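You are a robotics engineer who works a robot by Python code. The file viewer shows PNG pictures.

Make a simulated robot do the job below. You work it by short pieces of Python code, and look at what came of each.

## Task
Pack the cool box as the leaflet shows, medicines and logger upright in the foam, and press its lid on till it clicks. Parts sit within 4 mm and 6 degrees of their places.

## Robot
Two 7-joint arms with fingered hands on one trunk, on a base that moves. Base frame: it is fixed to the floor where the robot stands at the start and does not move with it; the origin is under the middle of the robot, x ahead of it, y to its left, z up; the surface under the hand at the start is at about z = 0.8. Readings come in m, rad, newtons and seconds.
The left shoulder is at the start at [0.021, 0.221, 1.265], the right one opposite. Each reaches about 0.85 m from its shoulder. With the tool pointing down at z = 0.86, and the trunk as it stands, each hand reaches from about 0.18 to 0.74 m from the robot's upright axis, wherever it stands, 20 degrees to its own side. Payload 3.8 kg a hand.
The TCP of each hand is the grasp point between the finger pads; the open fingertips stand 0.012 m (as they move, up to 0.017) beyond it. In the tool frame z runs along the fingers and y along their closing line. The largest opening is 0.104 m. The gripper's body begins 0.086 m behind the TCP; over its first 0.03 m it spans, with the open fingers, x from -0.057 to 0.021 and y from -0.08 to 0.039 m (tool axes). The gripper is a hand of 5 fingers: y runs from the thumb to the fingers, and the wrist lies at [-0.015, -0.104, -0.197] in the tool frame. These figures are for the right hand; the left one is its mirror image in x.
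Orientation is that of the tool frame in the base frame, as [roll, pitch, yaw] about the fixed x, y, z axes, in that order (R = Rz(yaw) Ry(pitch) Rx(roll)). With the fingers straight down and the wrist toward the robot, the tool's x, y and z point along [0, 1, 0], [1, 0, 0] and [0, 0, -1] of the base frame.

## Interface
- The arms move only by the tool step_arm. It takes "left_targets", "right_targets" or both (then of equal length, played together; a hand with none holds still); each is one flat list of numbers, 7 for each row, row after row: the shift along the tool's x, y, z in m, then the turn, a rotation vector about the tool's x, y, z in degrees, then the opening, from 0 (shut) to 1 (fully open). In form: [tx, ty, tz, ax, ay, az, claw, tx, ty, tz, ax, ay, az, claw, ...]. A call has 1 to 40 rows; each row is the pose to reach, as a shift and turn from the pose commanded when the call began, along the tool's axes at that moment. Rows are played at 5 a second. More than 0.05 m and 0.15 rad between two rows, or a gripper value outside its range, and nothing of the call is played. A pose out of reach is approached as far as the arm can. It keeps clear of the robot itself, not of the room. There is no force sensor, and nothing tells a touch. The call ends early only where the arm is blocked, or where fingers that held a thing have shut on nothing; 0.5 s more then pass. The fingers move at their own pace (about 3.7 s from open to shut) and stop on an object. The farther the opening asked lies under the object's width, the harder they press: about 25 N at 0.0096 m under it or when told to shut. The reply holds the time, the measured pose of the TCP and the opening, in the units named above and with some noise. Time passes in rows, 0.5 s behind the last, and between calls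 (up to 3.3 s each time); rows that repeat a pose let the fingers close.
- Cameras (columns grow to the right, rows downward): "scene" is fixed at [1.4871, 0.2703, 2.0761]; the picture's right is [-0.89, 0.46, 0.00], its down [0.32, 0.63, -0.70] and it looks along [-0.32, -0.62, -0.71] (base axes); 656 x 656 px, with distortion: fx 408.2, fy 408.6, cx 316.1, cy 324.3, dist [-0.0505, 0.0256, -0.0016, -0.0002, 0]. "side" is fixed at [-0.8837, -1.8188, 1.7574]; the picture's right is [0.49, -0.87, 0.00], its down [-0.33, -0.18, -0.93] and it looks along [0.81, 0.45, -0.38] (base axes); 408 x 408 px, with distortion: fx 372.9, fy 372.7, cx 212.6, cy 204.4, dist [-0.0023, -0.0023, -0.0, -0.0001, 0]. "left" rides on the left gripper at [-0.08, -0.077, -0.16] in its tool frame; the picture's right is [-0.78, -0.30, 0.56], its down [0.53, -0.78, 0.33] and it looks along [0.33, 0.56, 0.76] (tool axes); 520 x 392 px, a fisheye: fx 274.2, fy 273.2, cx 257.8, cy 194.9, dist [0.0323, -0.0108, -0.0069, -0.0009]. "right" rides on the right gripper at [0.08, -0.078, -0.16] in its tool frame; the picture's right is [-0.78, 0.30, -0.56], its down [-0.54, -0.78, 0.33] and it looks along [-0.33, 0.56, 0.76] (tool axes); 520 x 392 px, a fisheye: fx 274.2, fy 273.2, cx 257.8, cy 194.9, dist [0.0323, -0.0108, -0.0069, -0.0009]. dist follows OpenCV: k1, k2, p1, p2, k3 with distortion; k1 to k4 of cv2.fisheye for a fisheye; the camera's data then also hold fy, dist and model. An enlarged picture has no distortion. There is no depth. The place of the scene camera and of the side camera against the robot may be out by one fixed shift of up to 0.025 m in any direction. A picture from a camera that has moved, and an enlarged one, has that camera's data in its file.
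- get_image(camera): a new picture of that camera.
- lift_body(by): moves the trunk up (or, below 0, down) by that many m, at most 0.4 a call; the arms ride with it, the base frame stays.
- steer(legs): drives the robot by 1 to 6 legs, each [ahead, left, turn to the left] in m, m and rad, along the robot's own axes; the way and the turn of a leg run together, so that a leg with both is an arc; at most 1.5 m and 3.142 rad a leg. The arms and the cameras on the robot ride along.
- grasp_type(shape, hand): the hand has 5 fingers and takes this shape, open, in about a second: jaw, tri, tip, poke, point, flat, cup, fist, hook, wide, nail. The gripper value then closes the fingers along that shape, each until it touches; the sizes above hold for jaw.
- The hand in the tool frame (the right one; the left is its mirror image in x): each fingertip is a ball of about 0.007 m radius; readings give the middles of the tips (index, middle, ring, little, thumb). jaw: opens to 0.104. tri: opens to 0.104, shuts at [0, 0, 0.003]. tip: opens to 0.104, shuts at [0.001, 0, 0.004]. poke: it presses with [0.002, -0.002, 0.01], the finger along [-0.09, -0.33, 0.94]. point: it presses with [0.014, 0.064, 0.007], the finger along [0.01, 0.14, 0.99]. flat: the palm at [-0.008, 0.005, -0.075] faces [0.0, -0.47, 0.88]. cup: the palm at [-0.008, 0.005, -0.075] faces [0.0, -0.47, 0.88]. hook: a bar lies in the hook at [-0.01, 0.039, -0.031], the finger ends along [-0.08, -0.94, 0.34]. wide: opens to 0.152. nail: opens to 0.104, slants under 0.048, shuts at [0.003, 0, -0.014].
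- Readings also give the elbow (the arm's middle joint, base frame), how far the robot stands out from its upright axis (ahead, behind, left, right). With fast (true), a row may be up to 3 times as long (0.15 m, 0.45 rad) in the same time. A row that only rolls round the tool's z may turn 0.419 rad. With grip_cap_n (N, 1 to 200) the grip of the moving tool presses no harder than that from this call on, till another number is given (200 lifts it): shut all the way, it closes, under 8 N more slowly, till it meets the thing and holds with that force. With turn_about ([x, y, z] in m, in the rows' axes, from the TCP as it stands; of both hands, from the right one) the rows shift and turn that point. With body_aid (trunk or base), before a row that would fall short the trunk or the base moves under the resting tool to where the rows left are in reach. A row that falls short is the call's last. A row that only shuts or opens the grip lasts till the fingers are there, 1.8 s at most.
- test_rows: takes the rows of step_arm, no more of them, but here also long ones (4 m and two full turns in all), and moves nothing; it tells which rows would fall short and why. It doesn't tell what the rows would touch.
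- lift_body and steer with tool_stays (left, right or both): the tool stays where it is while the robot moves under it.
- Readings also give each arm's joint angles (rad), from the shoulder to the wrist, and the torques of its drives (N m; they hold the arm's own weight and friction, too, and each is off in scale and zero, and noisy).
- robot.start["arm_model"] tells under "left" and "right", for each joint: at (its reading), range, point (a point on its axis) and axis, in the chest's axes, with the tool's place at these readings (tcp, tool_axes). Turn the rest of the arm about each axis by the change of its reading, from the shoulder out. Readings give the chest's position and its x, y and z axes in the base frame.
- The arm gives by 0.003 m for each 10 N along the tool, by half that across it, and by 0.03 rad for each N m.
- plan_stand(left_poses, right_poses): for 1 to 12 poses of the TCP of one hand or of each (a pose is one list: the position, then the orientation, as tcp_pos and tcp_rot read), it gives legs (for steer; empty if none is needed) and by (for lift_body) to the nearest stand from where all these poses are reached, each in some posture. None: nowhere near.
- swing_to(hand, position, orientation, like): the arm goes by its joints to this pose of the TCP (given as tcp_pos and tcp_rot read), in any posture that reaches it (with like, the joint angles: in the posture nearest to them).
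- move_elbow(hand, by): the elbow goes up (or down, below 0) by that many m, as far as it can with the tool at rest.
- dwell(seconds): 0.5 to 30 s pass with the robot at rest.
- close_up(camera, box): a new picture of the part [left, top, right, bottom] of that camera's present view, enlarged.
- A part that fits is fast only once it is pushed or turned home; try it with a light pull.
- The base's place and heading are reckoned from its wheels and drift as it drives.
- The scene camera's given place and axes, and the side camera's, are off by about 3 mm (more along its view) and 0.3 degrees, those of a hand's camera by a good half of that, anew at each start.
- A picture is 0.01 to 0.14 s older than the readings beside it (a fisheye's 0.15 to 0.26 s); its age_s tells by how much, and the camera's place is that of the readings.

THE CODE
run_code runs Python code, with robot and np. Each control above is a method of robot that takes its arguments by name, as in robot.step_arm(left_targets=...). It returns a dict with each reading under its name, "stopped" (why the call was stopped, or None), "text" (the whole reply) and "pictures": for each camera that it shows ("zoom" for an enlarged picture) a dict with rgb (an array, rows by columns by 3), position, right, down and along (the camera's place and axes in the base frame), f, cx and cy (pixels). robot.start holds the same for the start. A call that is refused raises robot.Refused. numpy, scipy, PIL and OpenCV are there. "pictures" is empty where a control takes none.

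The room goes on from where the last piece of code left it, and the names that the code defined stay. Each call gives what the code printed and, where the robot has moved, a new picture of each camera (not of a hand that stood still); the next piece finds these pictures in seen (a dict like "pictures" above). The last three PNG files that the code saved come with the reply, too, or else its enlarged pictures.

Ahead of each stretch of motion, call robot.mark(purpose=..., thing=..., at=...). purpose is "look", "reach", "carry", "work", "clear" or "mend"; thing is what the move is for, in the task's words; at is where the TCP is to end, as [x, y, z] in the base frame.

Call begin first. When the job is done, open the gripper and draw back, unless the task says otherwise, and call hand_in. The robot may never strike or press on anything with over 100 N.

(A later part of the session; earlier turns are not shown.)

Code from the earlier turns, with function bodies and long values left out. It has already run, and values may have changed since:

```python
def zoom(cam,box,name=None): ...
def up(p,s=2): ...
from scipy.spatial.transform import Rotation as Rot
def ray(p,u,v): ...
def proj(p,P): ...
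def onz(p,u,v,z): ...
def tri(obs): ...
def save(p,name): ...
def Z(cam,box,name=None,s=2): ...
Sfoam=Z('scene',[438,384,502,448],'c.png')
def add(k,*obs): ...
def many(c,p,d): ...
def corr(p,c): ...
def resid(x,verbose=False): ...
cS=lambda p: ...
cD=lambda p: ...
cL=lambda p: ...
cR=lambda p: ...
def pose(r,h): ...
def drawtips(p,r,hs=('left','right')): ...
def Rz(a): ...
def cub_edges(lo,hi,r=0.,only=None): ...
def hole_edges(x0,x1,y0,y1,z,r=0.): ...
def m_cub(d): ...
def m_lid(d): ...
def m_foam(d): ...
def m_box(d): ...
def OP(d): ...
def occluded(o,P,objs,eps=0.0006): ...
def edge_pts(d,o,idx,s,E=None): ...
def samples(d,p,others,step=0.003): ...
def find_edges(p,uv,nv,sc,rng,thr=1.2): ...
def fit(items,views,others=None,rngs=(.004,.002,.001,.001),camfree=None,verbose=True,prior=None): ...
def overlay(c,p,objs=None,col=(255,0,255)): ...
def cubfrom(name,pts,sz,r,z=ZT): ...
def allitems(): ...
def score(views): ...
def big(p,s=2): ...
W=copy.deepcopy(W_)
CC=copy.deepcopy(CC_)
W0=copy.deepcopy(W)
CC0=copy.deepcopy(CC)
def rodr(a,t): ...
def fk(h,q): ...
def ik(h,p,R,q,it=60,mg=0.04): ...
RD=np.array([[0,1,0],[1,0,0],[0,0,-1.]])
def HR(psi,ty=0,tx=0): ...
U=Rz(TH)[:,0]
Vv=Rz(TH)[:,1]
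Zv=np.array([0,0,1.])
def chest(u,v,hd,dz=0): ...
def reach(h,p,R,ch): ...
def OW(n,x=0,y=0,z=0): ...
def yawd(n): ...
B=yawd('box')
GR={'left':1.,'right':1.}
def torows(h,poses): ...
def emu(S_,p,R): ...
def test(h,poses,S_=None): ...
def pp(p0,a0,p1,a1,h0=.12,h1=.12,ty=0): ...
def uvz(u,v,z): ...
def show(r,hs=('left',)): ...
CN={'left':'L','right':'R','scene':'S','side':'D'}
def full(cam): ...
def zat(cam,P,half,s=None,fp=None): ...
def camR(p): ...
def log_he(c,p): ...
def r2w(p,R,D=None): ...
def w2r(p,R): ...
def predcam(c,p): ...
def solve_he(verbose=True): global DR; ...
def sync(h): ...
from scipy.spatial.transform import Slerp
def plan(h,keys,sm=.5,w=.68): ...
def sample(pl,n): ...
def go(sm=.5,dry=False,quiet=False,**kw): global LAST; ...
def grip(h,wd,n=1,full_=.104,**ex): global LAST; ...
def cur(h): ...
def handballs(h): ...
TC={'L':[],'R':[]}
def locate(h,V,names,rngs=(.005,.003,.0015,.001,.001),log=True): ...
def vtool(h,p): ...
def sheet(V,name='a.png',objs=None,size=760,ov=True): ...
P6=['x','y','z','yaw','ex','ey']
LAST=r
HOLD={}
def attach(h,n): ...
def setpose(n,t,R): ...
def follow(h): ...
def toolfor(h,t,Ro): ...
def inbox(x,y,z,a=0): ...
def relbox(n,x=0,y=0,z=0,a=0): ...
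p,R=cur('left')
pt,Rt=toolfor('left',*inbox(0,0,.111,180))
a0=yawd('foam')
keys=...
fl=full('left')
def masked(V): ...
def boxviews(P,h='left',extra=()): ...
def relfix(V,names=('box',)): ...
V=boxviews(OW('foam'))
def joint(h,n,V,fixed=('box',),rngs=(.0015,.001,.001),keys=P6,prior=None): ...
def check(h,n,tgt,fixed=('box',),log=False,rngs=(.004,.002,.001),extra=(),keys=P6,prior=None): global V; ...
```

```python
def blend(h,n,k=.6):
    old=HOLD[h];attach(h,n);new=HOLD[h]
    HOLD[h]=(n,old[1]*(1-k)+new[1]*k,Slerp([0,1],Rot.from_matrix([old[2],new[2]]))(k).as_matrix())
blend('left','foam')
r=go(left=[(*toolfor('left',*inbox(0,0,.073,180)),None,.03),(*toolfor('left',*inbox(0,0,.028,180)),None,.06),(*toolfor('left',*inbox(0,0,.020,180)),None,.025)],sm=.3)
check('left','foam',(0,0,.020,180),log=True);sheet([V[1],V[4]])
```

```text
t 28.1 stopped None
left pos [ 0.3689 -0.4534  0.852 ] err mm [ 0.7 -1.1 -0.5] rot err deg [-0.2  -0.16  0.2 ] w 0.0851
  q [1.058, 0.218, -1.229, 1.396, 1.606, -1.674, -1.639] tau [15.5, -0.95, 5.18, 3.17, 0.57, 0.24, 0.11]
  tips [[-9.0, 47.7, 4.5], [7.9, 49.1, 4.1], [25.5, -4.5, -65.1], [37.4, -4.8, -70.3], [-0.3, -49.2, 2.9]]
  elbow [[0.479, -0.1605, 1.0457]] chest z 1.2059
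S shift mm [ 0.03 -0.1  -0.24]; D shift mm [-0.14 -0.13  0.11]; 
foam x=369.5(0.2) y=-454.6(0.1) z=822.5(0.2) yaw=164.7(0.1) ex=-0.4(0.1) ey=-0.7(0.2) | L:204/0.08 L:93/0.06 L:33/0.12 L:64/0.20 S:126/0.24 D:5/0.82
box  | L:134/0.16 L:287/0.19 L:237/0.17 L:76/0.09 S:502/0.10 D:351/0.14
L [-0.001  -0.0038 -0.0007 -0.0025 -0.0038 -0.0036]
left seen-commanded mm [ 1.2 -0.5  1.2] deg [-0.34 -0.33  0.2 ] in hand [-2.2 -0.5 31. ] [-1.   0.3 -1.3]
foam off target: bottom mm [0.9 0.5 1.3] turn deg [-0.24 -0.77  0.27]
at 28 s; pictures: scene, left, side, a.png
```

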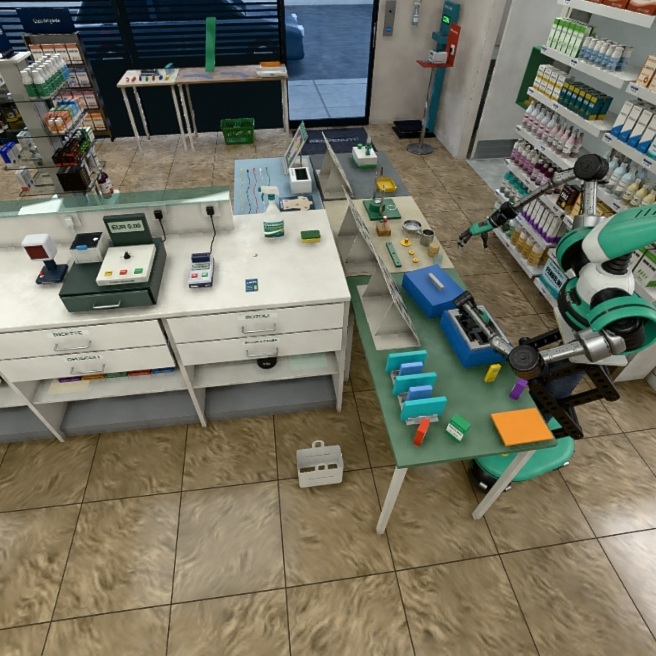

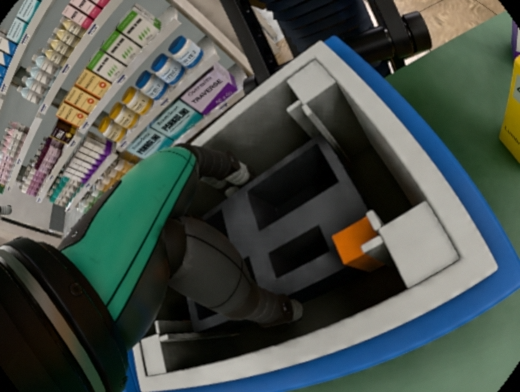

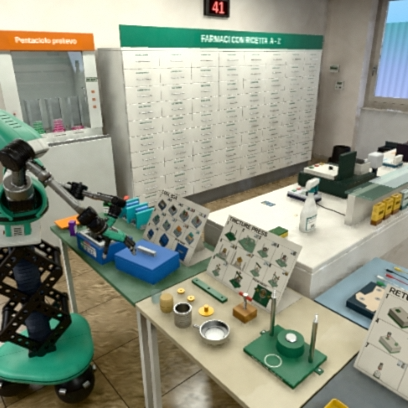

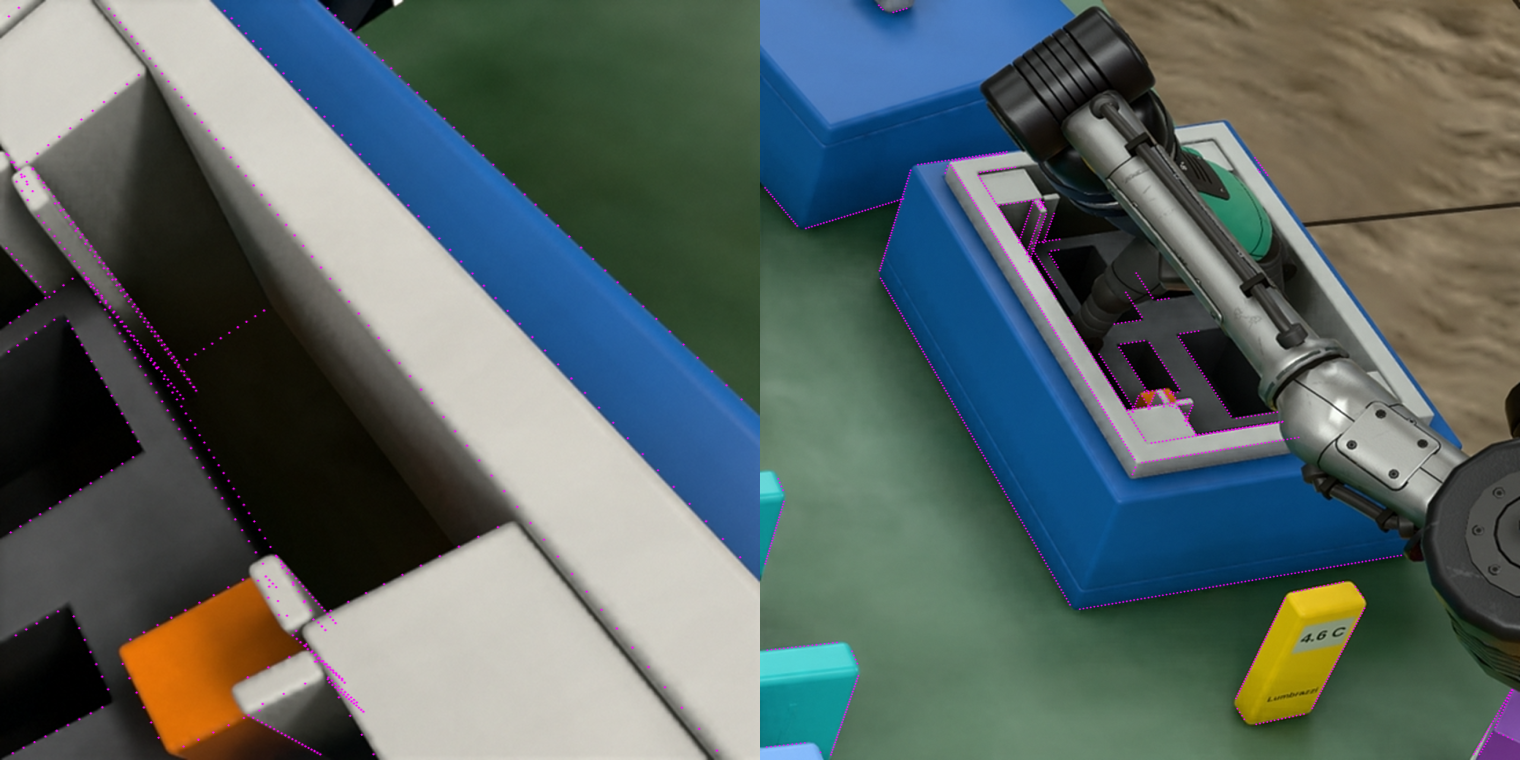

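```python
p,R=cur('left')
robot.mark(purpose='clear',thing='foam',at=(p+.1*Zv).tolist())
r=grip('left',.095,2)
pg=OW('green',0,0,.091-.013);Rg=HR(yawd('green')-180)
r=go(left=[(p+.085*Zv,R,None,.14)],sm=.3,quiet=True)
robot.mark(purpose='reach',thing='green medicine carton',at=pg.tolist())
r=go(left=[(uvz(.53,-.25,.98),HR(B-176),.088/.104,.18),(pg+.09*Zv-.02*Vv,Rg,.06/.104,.2),(pg+.045*Zv,Rg,None,.12)],sm=.6)
setpose('foam',*inbox(0,0,.02,180));HOLD.clear()
def pre(h,n,fixed,log=True):
    global V
    f=full(h);c=CN[h];predcam(c,f)
    V=[zat(h,OW(n,z=W[n]['sz']/2),75,fp=f)]
    for m in fixed:
        P=OW(m,z=.05);q=corr(f,CC[c]);uv=proj(q,P)[0]
        if (P-q['position'])@q['along']>0.03 and 20<uv[0]<500 and 20<uv[1]<372: V.append(zat(h,P,60,fp=f))
    V+=[zat('scene',OW(n,z=.05),40)];masked(V)
    return locate(h,V,[n]+list(fixed),log=log)
tw,Rw=pre('left','green',['div','red','purple','t1'])
Vf=masked([zat('scene',OW('box',z=.06),42),zat('side',OW('box',z=.06),34)]);relfix(Vf)
fit([(W['foam'],['x','y','z','yaw'])],Vf,rngs=(.002,.001));relbox('foam',0,0,.02,180)
sheet([V[0],V[-1]]+Vf)
```

```text
t 29.4 stopped None
left pos [ 0.3698 -0.4527  0.8517] err mm [ 1.6 -0.4 -0.8] rot err deg [-0.26 -0.14  0.2 ] w 0.0928
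  q [1.058, 0.218, -1.229, 1.395, 1.606, -1.672, -1.641] tau [15.91, -2.23, 4.95, 3.86, 1.05, 0.05, 0.08]
  tips [[-9.1, 52.8, 3.7], [8.3, 52.7, 4.1], [25.5, -4.5, -65.1], [37.4, -4.8, -70.3], [-0.6, -54.8, 2.2]]
t 35.0 stopped None
left pos [ 0.7263 -0.1373  0.9243] err mm [ 0.  -0.6  0.6] rot err deg [ 0.11 -0.1  -0.01] w 0.0611
  q [1.236, 0.96, -1.079, 0.958, 1.801, -1.96, -2.204] tau [15.71, 5.43, 5.0, 1.05, 0.47, -0.25, 0.02]
  tips [[-7.4, 36.9, 4.3], [9.1, 36.9, 4.2], [25.1, -7.3, -55.5], [36.3, -8.2, -61.9], [0.3, -37.7, 2.5]]
  elbow [[0.537, 0.0323, 1.1379]] chest z 1.2049
green  | L:142/0.10 L:3/0.20
div  | L:212/0.12 L:58/0.11
red  | L:46/0.11
purple  | L:37/0.22 L:133/0.18
t1  | L:6/0.28 L:21/0.06
L [ 0.0028 -0.0053 -0.0016 -0.004  -0.0023 -0.0055]
left seen-commanded mm [ 0.6 -1.1 -0.2] deg [-0.03 -0.17 -0.01]
S shift mm [ 0.28  0.   -0.03]; D shift mm [-0.22 -0.13 -0.03]; 
foam x=368.8(0.1) y=-455.0(0.1) z=821.1(0.2) yaw=164.9(0.1) | S:309/0.13 D:28/0.40
foam off target: bottom mm [ 0.3 -0.1 -0.1] turn deg [0.   0.   0.42]
at 35 s; pictures: scene, left, side, a.png
```

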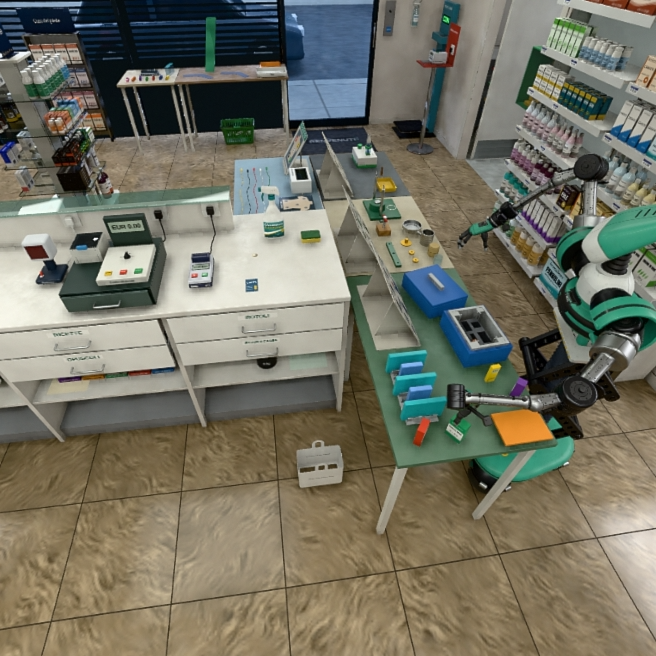

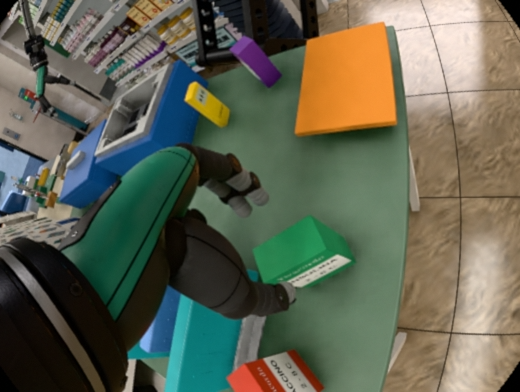

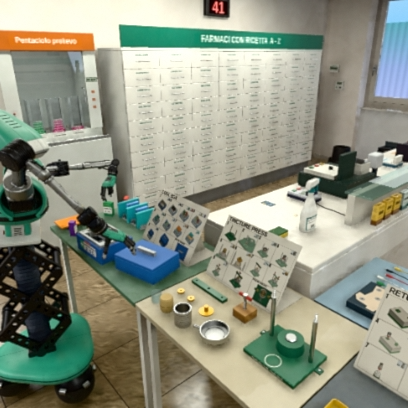

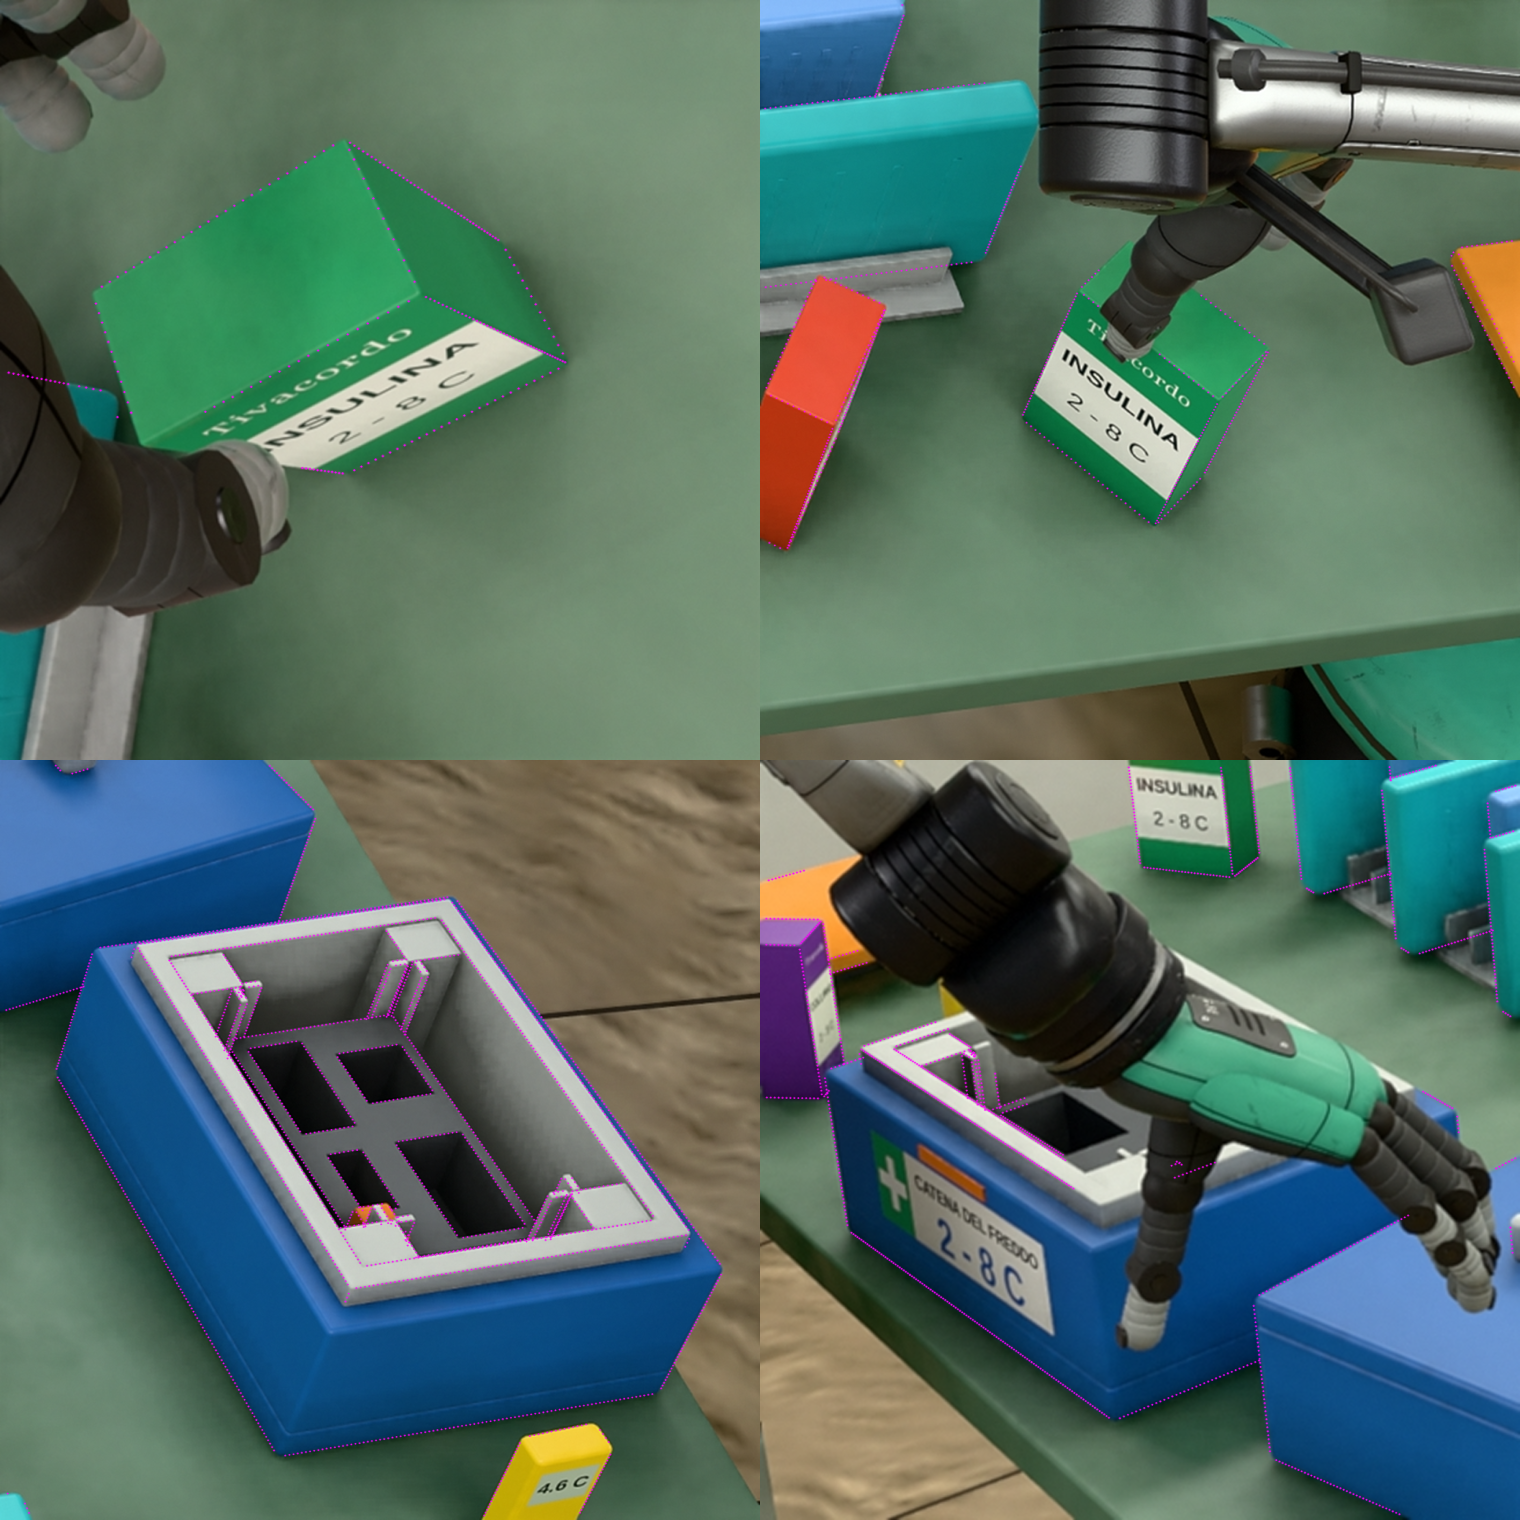

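```python
q=corr(Sfoam,CC0['S']);t,R=OP(W0['foam']);f=W0['foam']
for k,uv in(('g',(535,334)),('p',(724,739)),('r',(908,655))):
    P=t+R@np.array([f[k+'cx']-f[k+'w']/2,f[k+'cy']-f[k+'l']/2,0]);zs=np.arange(0,.02,.0002)
    print(k,'pocket floor',zs[np.argmin(np.linalg.norm(proj(q,P+zs[:,None]*Zv)-uv,axis=1))])
def descend(h,pg,Rg,tw,g=None,v=.08,k=.7):
    pc,Rc=cur(h);return go(**{h:[(pg-k*(tw-pc),Rg,g,v)]},sm=.4,quiet=True)
def held(h,n,fixed):
    global V
    f=full(h);c=CN[h];predcam(c,f);V=[zat(h,OW(n,z=W[n]['sz']*.6),85,fp=f)]
    for m in fixed:
        P=OW(m,z=.05);q=corr(f,CC[c]);uv=proj(q,P)[0]
        if (P-q['position'])@q['along']>0.03 and 20<uv[0]<500 and 20<uv[1]<372: V.append(zat(h,P,60,fp=f))
    V+=[zat('side',OW(n,z=.05),30),zat('scene',OW(n,z=.05),40)];masked(V)
    tw,Rw=locate(h,V,fixed,log=False)
    fit([(W[n],P6)],V,rngs=(.005,.003,.002,.001),verbose=False);joint(h,n,V,fixed);tw,Rw=vtool(h,V[0][1]);t,Ro=OP(W[n])
    print('in hand',(Rw.T@(t-tw)*1000).round(1),Rot.from_matrix(RD@Rw.T@Ro).as_euler('xyz',degrees=True).round(1));attach(h,n)
descend('left',pg,Rg,tw,.048/.104)
r=grip('left',.023,2,grip_cap_n=7)
held('left','green',['div','red','purple','t1'])
sheet([V[0],V[-1]],size=600)
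```

```text
g pocket floor 0.0038
p pocket floor 0.004200000000000001
r pocket floor 0.0044
t 37.8 stopped None
left pos [ 0.7272 -0.1361  0.8782] err mm [ 1.8 -0.3 -0.8] rot err deg [ 0.1  -0.15 -0.05] w 0.03
  q [1.169, 0.92, -1.084, 0.89, 1.77, -1.894, -2.276] tau [16.03, 6.84, 4.41, 2.08, 0.6, -0.26, 0.02]
  tips [[-8.0, 22.8, 3.5], [9.0, 21.3, 2.9], [25.2, -6.9, -62.0], [36.4, -7.2, -67.2], [-0.3, -20.9, 3.7]]
div  | L:283/0.16 L:89/0.11
red  | L:26/0.07
purple  | L:41/0.19 L:134/0.19
t1  | L:4/0.25
L [ 0.0024 -0.0071 -0.0021 -0.0033 -0.002  -0.0072]
left seen-commanded mm [ 1.1 -0.7 -0.9] deg [-0.   -0.23 -0.07]
green x=727.0(0.1) y=-141.4(0.1) z=801.2(0.1) yaw=14.7(0.2) ex=-0.0(0.1) ey=0.0(0.1) | L:113/0.11 D:129/0.21 S:128/0.13
div  | L:283/0.18 L:89/0.11 D:4/0.04 S:35/0.18
red  | L:27/0.11 D:64/0.12 S:119/0.27
purple  | L:41/0.22 L:135/0.20
t1  | L:5/0.12 D:91/0.15 S:45/0.28
L [ 0.0024 -0.0068 -0.0022 -0.0036 -0.002  -0.0067]
in hand [-0.2  0.7 77.3] [   0.1    0.2 -179.7]
at 38 s; pictures: scene, left, side, a.png
```

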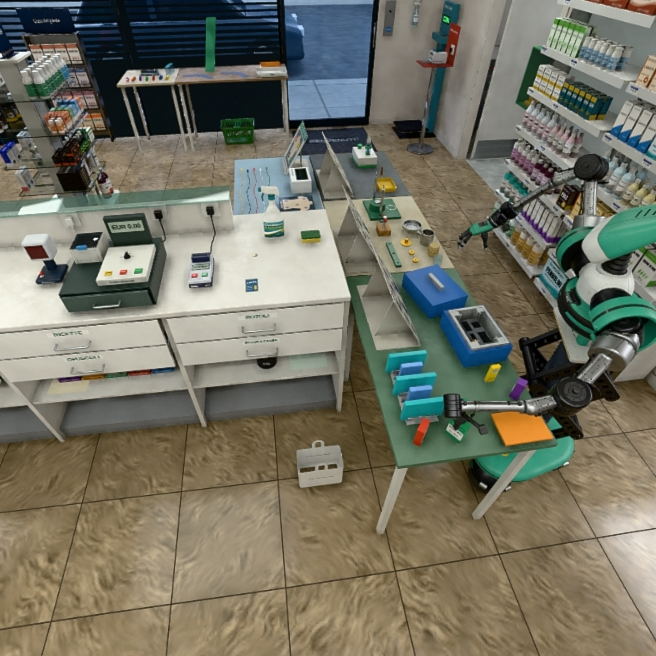

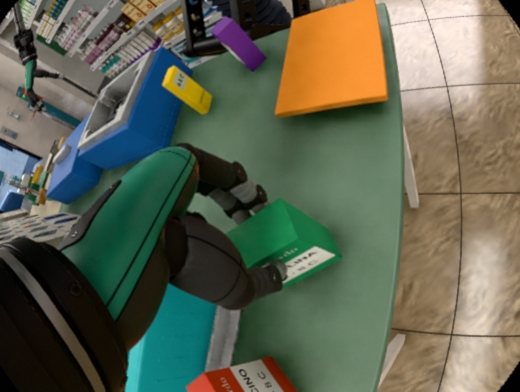

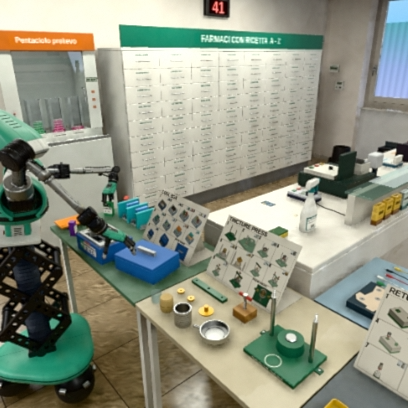

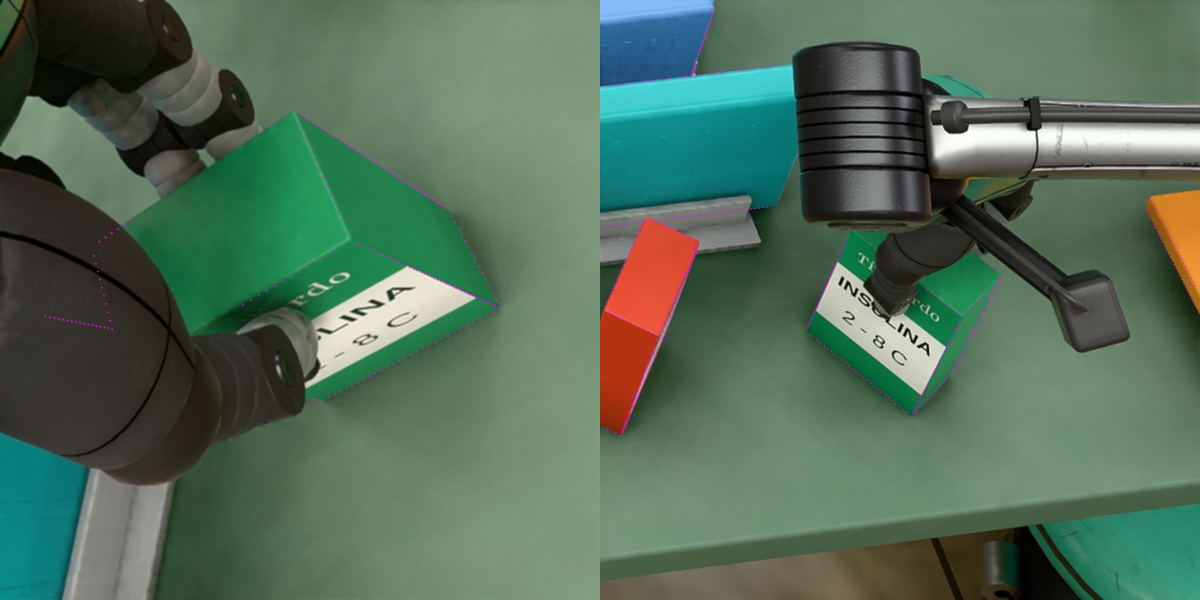

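```python
def handballs(h):
    t,R=r2w(*pose(LAST,h));s=1 if h=='right' else -1;tips=np.array(LAST[h+'_fingertips']);Bs=[]
    def seg(a,b,r0,r1,n):
        for k in np.linspace(0,1,n): Bs.append((t+R@(np.array(a)*(1-k)+np.array(b)*k),r0*(1-k)+r1*k))
    for i,x in enumerate((.012,-.012,-.03,-.048)):
        mid=np.array([(s*x+tips[i,0])/2,.022+.55*tips[i,1],min(-.036,max(tips[i,2]-.04,-.05))])
        seg(tips[i],mid,.010,.014,6);seg(mid,[s*x,.025,-.09],.014,.016,5)
    kn=np.array([0,-.042+.3*tips[4,1],-.052]);seg(tips[4],kn,.0105,.016,8);seg(kn,[0,-.05,-.10],.018,.021,6)
    for x in(0,-.035): seg([s*x,.015,-.09],[s*x,-.06,-.13],.028,.034,4)
    seg([-s*.015,-.07,-.15],[-s*.015,-.104,-.197],.04,.045,3);seg([0,-.09,-.18],[s*.085,-.085,-.17],.012,.02,7)
    el=r2w(np.array(LAST[h+'_elbow']),np.eye(3))[0];seg([-s*.015,-.104,-.197],R.T@(el-t),.025,.045,14)
    return Bs
def pocket(k):
    f=W['foam'];tb,Rb=OP(W['box']);x,y,_=Rb.T@(OW('foam',f[k+'cx'],f[k+'cy'],0)-tb)
    return x,y,(yawd('foam')-yawd('box'))%360-180
x,y,a=pocket('g');print(x,y,a)
p,R=cur('left');T=lambda z:toolfor('left',*inbox(x,y,z,a))
robot.mark(purpose='carry',thing='green medicine carton',at=T(.024)[0].tolist())
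keys=[(p+.03*Zv,R,None,.1),(uvz(.63,.0,1.005),HR(-177),None,.18),(*T(.125),None,.18),(*T(.076),None,.09)]
r=go(left=keys,sm=.5)
check('left','green',(x,y,.076,a),fixed=('box','foam'),log=True);sheet([V[0],V[2],V[4],V[5]])
```

```text
-0.021002543683628146 0.03571272528964512 0.4180943384709792
t 42.3 stopped None
left pos [ 0.3575 -0.4106  0.9568] err mm [-0.5  0.3  1.5] rot err deg [ 0.23  0.07 -0.01] w 0.0293
  q [1.258, 0.37, -1.264, 1.688, 1.868, -1.702, -1.429] tau [15.97, 0.79, 6.46, 2.21, 0.71, 0.14, 0.14]
  tips [[-9.1, 20.7, 4.3], [9.0, 21.3, 2.9], [25.4, -5.2, -65.6], [37.0, -5.8, -70.0], [-0.3, -20.9, 3.7]]
  elbow [[0.5237, -0.1355, 1.1026]] chest z 1.2056
S shift mm [ 0.01 -0.04  0.13]; D shift mm [-0.13 -0.21  0.04]; 
green x=356.1(0.1) y=-413.4(0.1) z=877.2(0.1) yaw=-16.0(0.1) ex=0.8(0.1) ey=1.0(0.1) | L:111/0.05 L:59/0.06 L:17/0.09 L:63/0.07 S:97/0.06 D:21/0.09
box  | L:290/0.19 L:292/0.21 L:451/0.20 L:300/0.19 S:812/0.11 D:336/0.15
foam  | L:75/0.07 L:37/0.07 L:91/0.17 L:204/0.07 S:253/0.13 D:7/0.23
L [ 0.0016 -0.0051 -0.0015 -0.001   0.0023 -0.0049]
left seen-commanded mm [ 0.4 -0.2  0.5] deg [ 0.29  0.2  -0.03] in hand [-0.   1.9 78.6] [  0.3   0.9 179.4]
green off target: bottom mm [-2.1  0.9  0. ] turn deg [ 0.51  1.18 -0.85]
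at 42 s; pictures: scene, left, side, a.png
```

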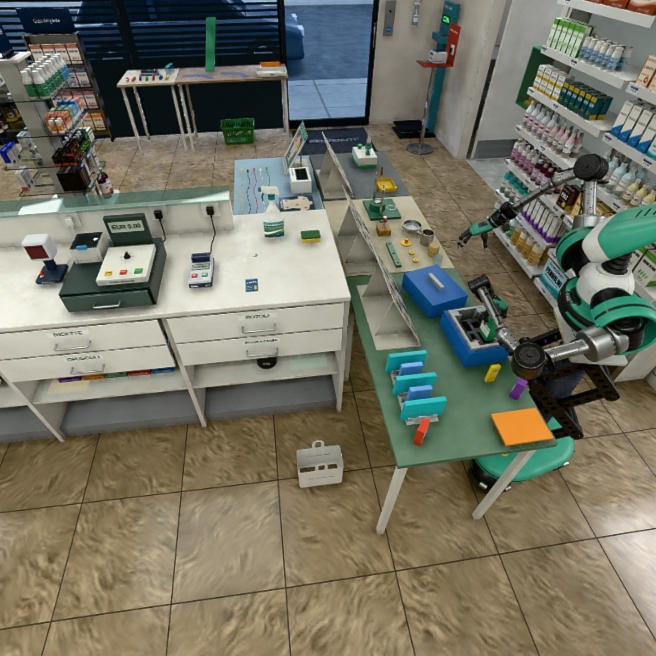

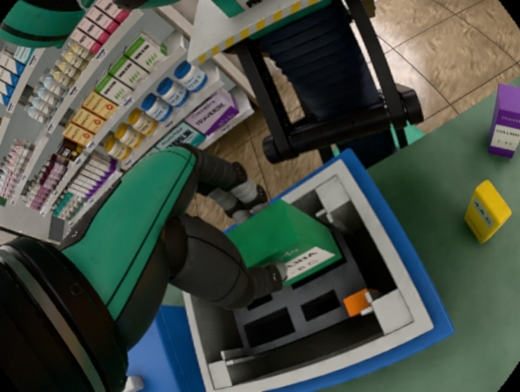

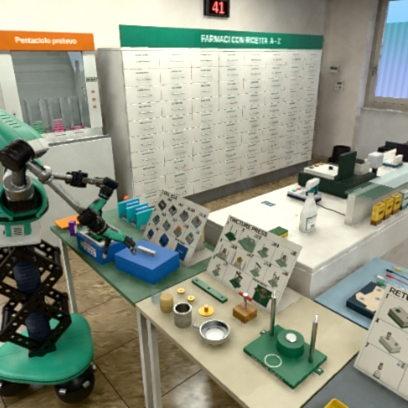

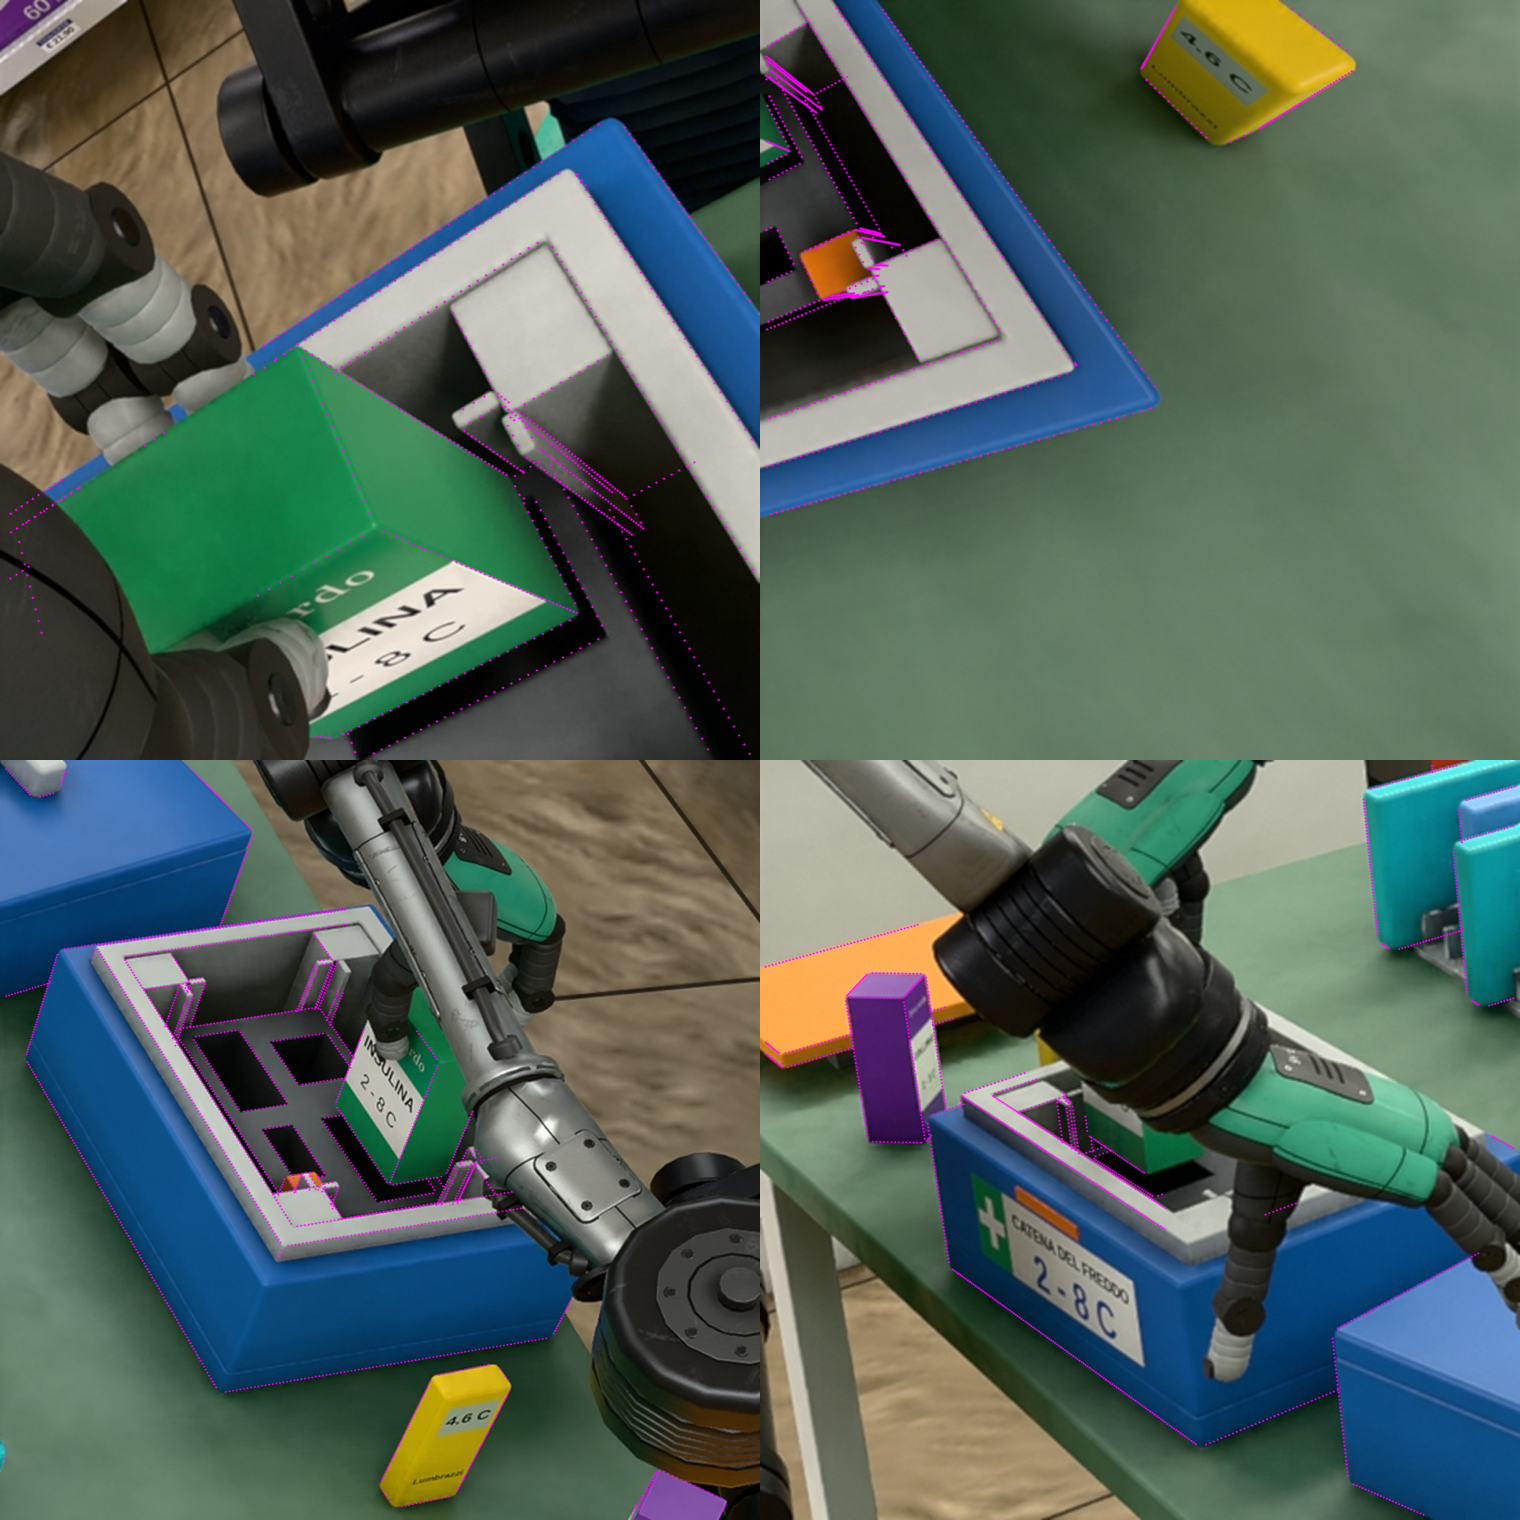

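```python
attach('left','green')
r=go(left=[(*T(.067),None,.03)],sm=.25)
check('left','green',(x,y,.067,a),fixed=('box','foam'))
```

```text
t 43.2 stopped None
left pos [ 0.3586 -0.4109  0.9461] err mm [ 0.2  0.3 -0.2] rot err deg [ 0.24 -0.15 -0.33] w 0.0293
  q [1.246, 0.379, -1.274, 1.702, 1.836, -1.679, -1.429] tau [16.36, -0.04, 6.09, 1.74, 0.77, 0.2, 0.08]
  tips [[-9.1, 20.7, 4.3], [9.0, 21.3, 2.9], [25.4, -5.2, -65.6], [37.0, -5.8, -70.0], [-0.3, -20.9, 3.7]]
  elbow [[0.5218, -0.1331, 1.0981]] chest z 1.2056
S shift mm [ 0.04 -0.1   0.09]; D shift mm [-0.17 -0.24 -0.  ]; 
green x=357.8(0.1) y=-415.1(0.1) z=867.9(0.2) yaw=-15.5(0.1) ex=-0.1(0.1) ey=-0.0(0.1) | L:111/0.08 L:58/0.06 L:17/0.06 L:63/0.07 S:103/0.11 D:28/0.20
box  | L:287/0.22 L:292/0.23 L:427/0.20 L:294/0.21 S:801/0.11 D:350/0.14
foam  | L:75/0.09 L:45/0.07 L:74/0.14 L:199/0.09 S:243/0.13 D:4/0.05
L [ 0.0015 -0.0049 -0.0016 -0.0016  0.0034 -0.0066]
left seen-commanded mm [ 0.3 -0.5  0.8] deg [ 0.33  0.11 -0.36] in hand [-0.   1.9 79.1] [  0.1   1.  179.4]
green off target: bottom mm [ 0.  -0.3 -0.3] turn deg [-0.06 -0.02 -0.34]
at 43 s; pictures: scene, left, side, 221_zoom.png, 223_zoom.png, 225_zoom.png
```

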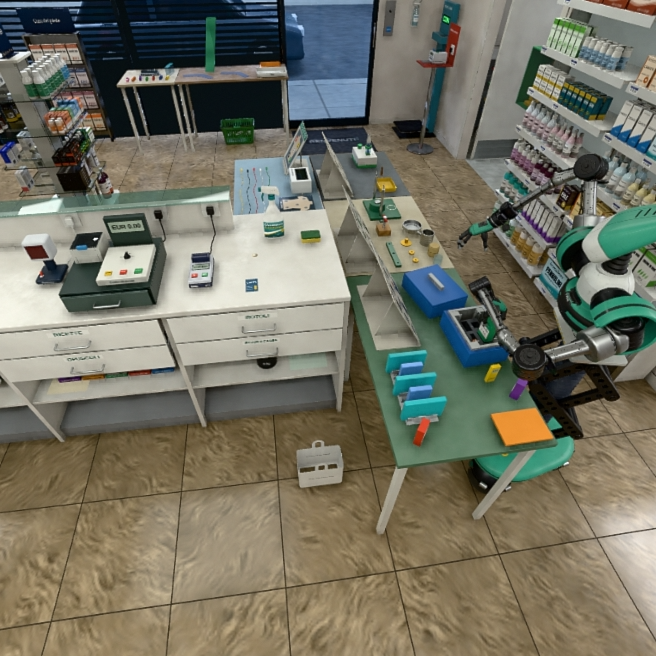

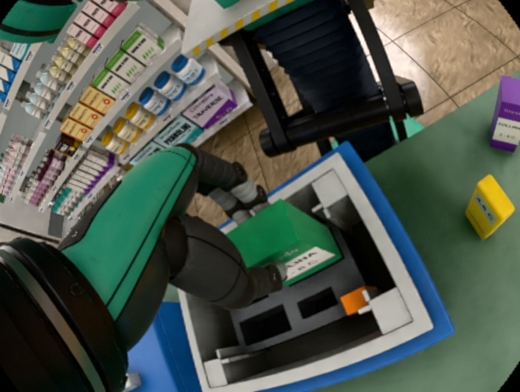

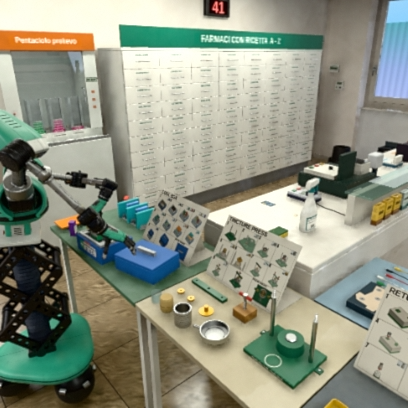

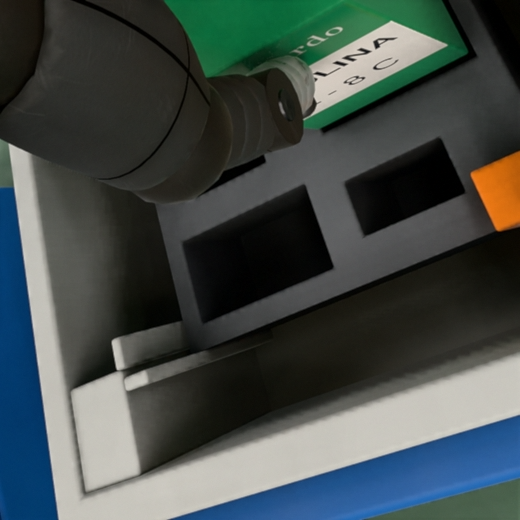

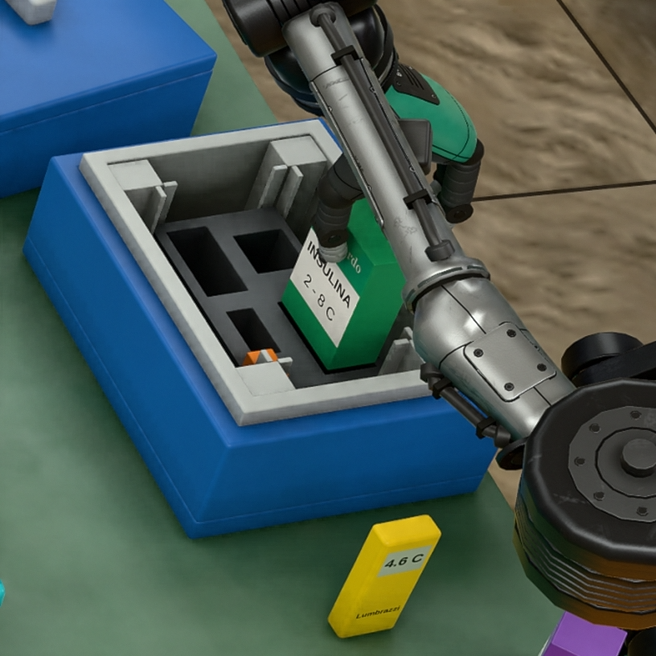

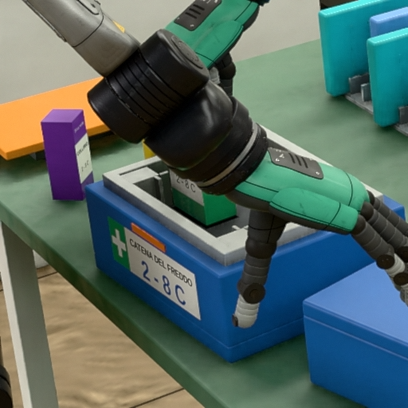

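```python
blend('left','green',.5)
r=go(left=[(*T(.058),None,.025),(*T(.030),None,.06),(*T(.024),None,.03)],sm=.25)
check('left','green',(x,y,.024,a),fixed=('box','foam'));sheet([V[0],V[4]],size=500)
```

```text
t 44.9 stopped None
left pos [ 0.3587 -0.4115  0.9035] err mm [ 0.2 -0.3  0.1] rot err deg [ 0.13 -0.01  0.13] w 0.029
  q [1.182, 0.38, -1.314, 1.667, 1.766, -1.632, -1.487] tau [16.66, 0.93, 6.23, 2.17, 0.73, 0.25, 0.12]
  tips [[-8.9, 22.1, 3.6], [9.1, 21.8, 3.6], [25.2, -4.1, -64.6], [37.0, -5.8, -70.0], [-1.1, -21.3, 2.4]]
  elbow [[0.5191, -0.1282, 1.0804]] chest z 1.2057
S shift mm [ 0.03 -0.08 -0.04]; D shift mm [-0.21 -0.22 -0.  ]; 
green x=360.1(0.9) y=-413.6(0.5) z=823.3(0.6) yaw=-14.4(0.2) ex=1.1(0.4) ey=-2.2(0.6) | L:56/0.09 L:22/0.07 L:25/0.09 S:42/0.11 D:7/0.27
box  | L:287/0.29 L:259/0.31 L:319/0.20 L:219/0.20 S:660/0.16 D:329/0.14
foam  | L:72/0.33 L:53/0.39 L:31/0.53 L:175/0.31 S:217/0.34 D:20/0.65
L [ 0.0011 -0.0036 -0.0014 -0.0076  0.0056 -0.0081]
left seen-commanded mm [ 0.1 -1.1  1. ] deg [-0.    0.28 -0.15] in hand [-3.  -0.1 81.1] [   2.2   -0.9 -179.9]
green off target: bottom mm [ 1.9  1.8 -1.9] turn deg [ 1.66 -1.82  0.77]
at 45 s; pictures: scene, left, side, a.png
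```

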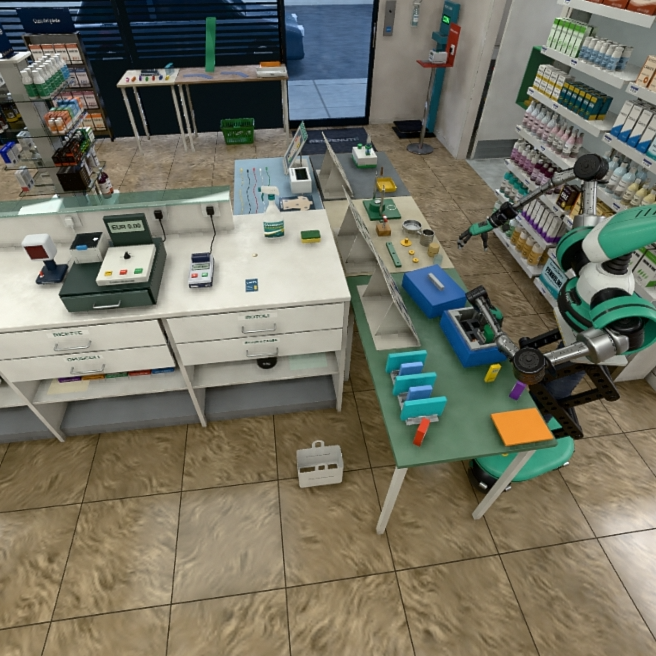

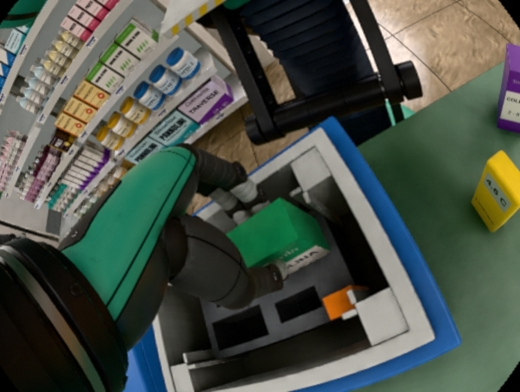

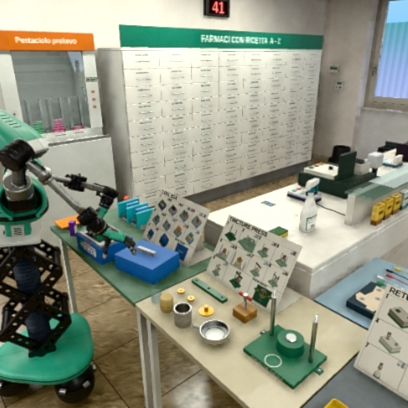

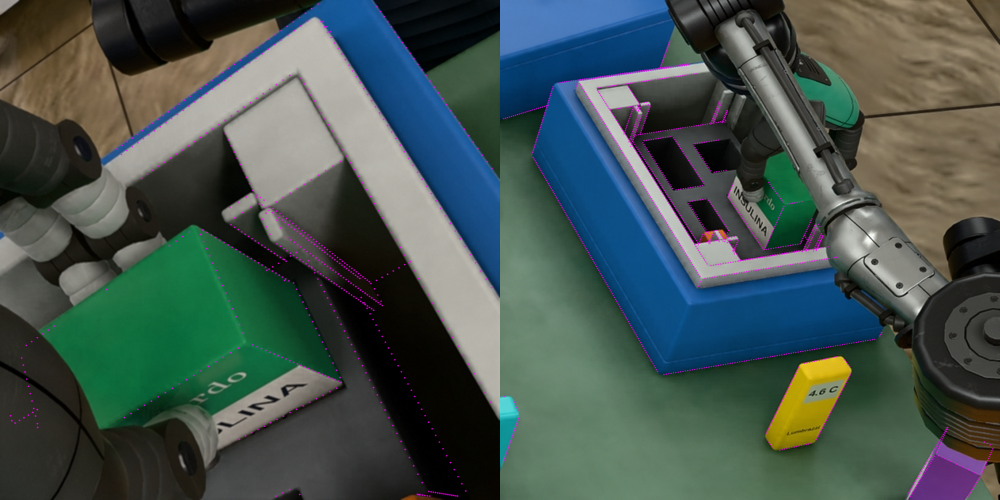

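```python
def release(h,thing,wd,up=.04,side=np.zeros(3),full_=.104):
    p,R=cur(h);robot.mark(purpose='clear',thing=thing,at=(p+up*Zv).tolist())
    r=robot.step_arm(**{h+'_targets':[0,0,0,0,0,0,wd/full_]*2});GR[h]=wd/full_;print('opened to',r[h+'_grip_width']);HOLD.pop(h,None)
    return go(**{h:[(p+up*Zv+side,R,None,.12)]},sm=.25,quiet=True)
def boxstate(names):
    global Vf
    Vf=masked([zat('scene',OW('box',z=.07),40),zat('side',OW('box',z=.07),34)]);relfix(Vf)
    for n in names: fit([(W[n],['x','y','z','yaw'])],Vf,rngs=(.002,.001,.001),prior={'z':.0005},verbose=False);relbox(n,*TG[n])
TG={'foam':(0,0,.02,180),'green':(-.021,.0359,.024,0),'red':(.022,-.0369,.024,0),'purple':(-.021,-.037,.024,90),'logger':(.0219,.025,.024,90)}
release('left','green medicine carton',.044)
setpose('green',*inbox(*TG['green']))
pg=OW('red',0,0,.091-.013);Rg=HR(yawd('red'));p,R=cur('left')
robot.mark(purpose='reach',thing='red medicine carton',at=pg.tolist())
r=go(left=[(uvz(.52,-.22,.975),HR(B-165),.05/.104,.18),(pg+.085*Zv-.03*U,HR(yawd('red')-8),.055/.104,.2),(pg+.045*Zv,Rg,None,.12)],sm=.6)
tw,Rw=pre('left','red',['t1','b1','t2'])
boxstate(['foam','green']);sheet([V[0],Vf[0]],size=600)
```

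```text
opened to 0.043
t 52.6 stopped None
left pos [ 0.8465 -0.1828  0.9235] err mm [ 1.4  0.  -0.5] rot err deg [ 0.34 -0.02 -0.1 ] w 0.054
  q [1.134, 1.152, -1.063, 1.204, 1.628, -0.922, -0.442] tau [15.07, 6.46, 7.09, 0.77, 0.35, 0.9, 0.04]
  tips [[-9.6, 34.3, 4.3], [9.7, 34.0, 4.0], [24.5, -7.0, -55.8], [36.6, -7.2, -61.8], [-0.6, -34.8, 3.0]]
  elbow [[0.5245, 0.087, 1.1432]] chest z 1.2056
red  | L:137/0.09 L:42/0.05
t1  | L:6/0.02 L:47/0.04 L:46/0.04 L:12/0.03
b1  | L:25/0.25 L:88/0.26 L:74/0.23
t2  | L:20/0.23 L:70/0.04
L [ 0.0021 -0.0044 -0.001   0.0039 -0.003  -0.0069]
left seen-commanded mm [ 0.8 -0.6 -0.3] deg [ 0.22  0.04 -0.1 ]
S shift mm [-0.07 -0.05  0.12]; D shift mm [-0.06 -0.24  0.09]; 
foam off target: bottom mm [-0.3 -0.5 -1.4] turn deg [0.   0.   0.18]
green off target: bottom mm [0.8 1.  0. ] turn deg [0.   0.   1.48]
at 53 s; pictures: scene, left, side, a.png
```

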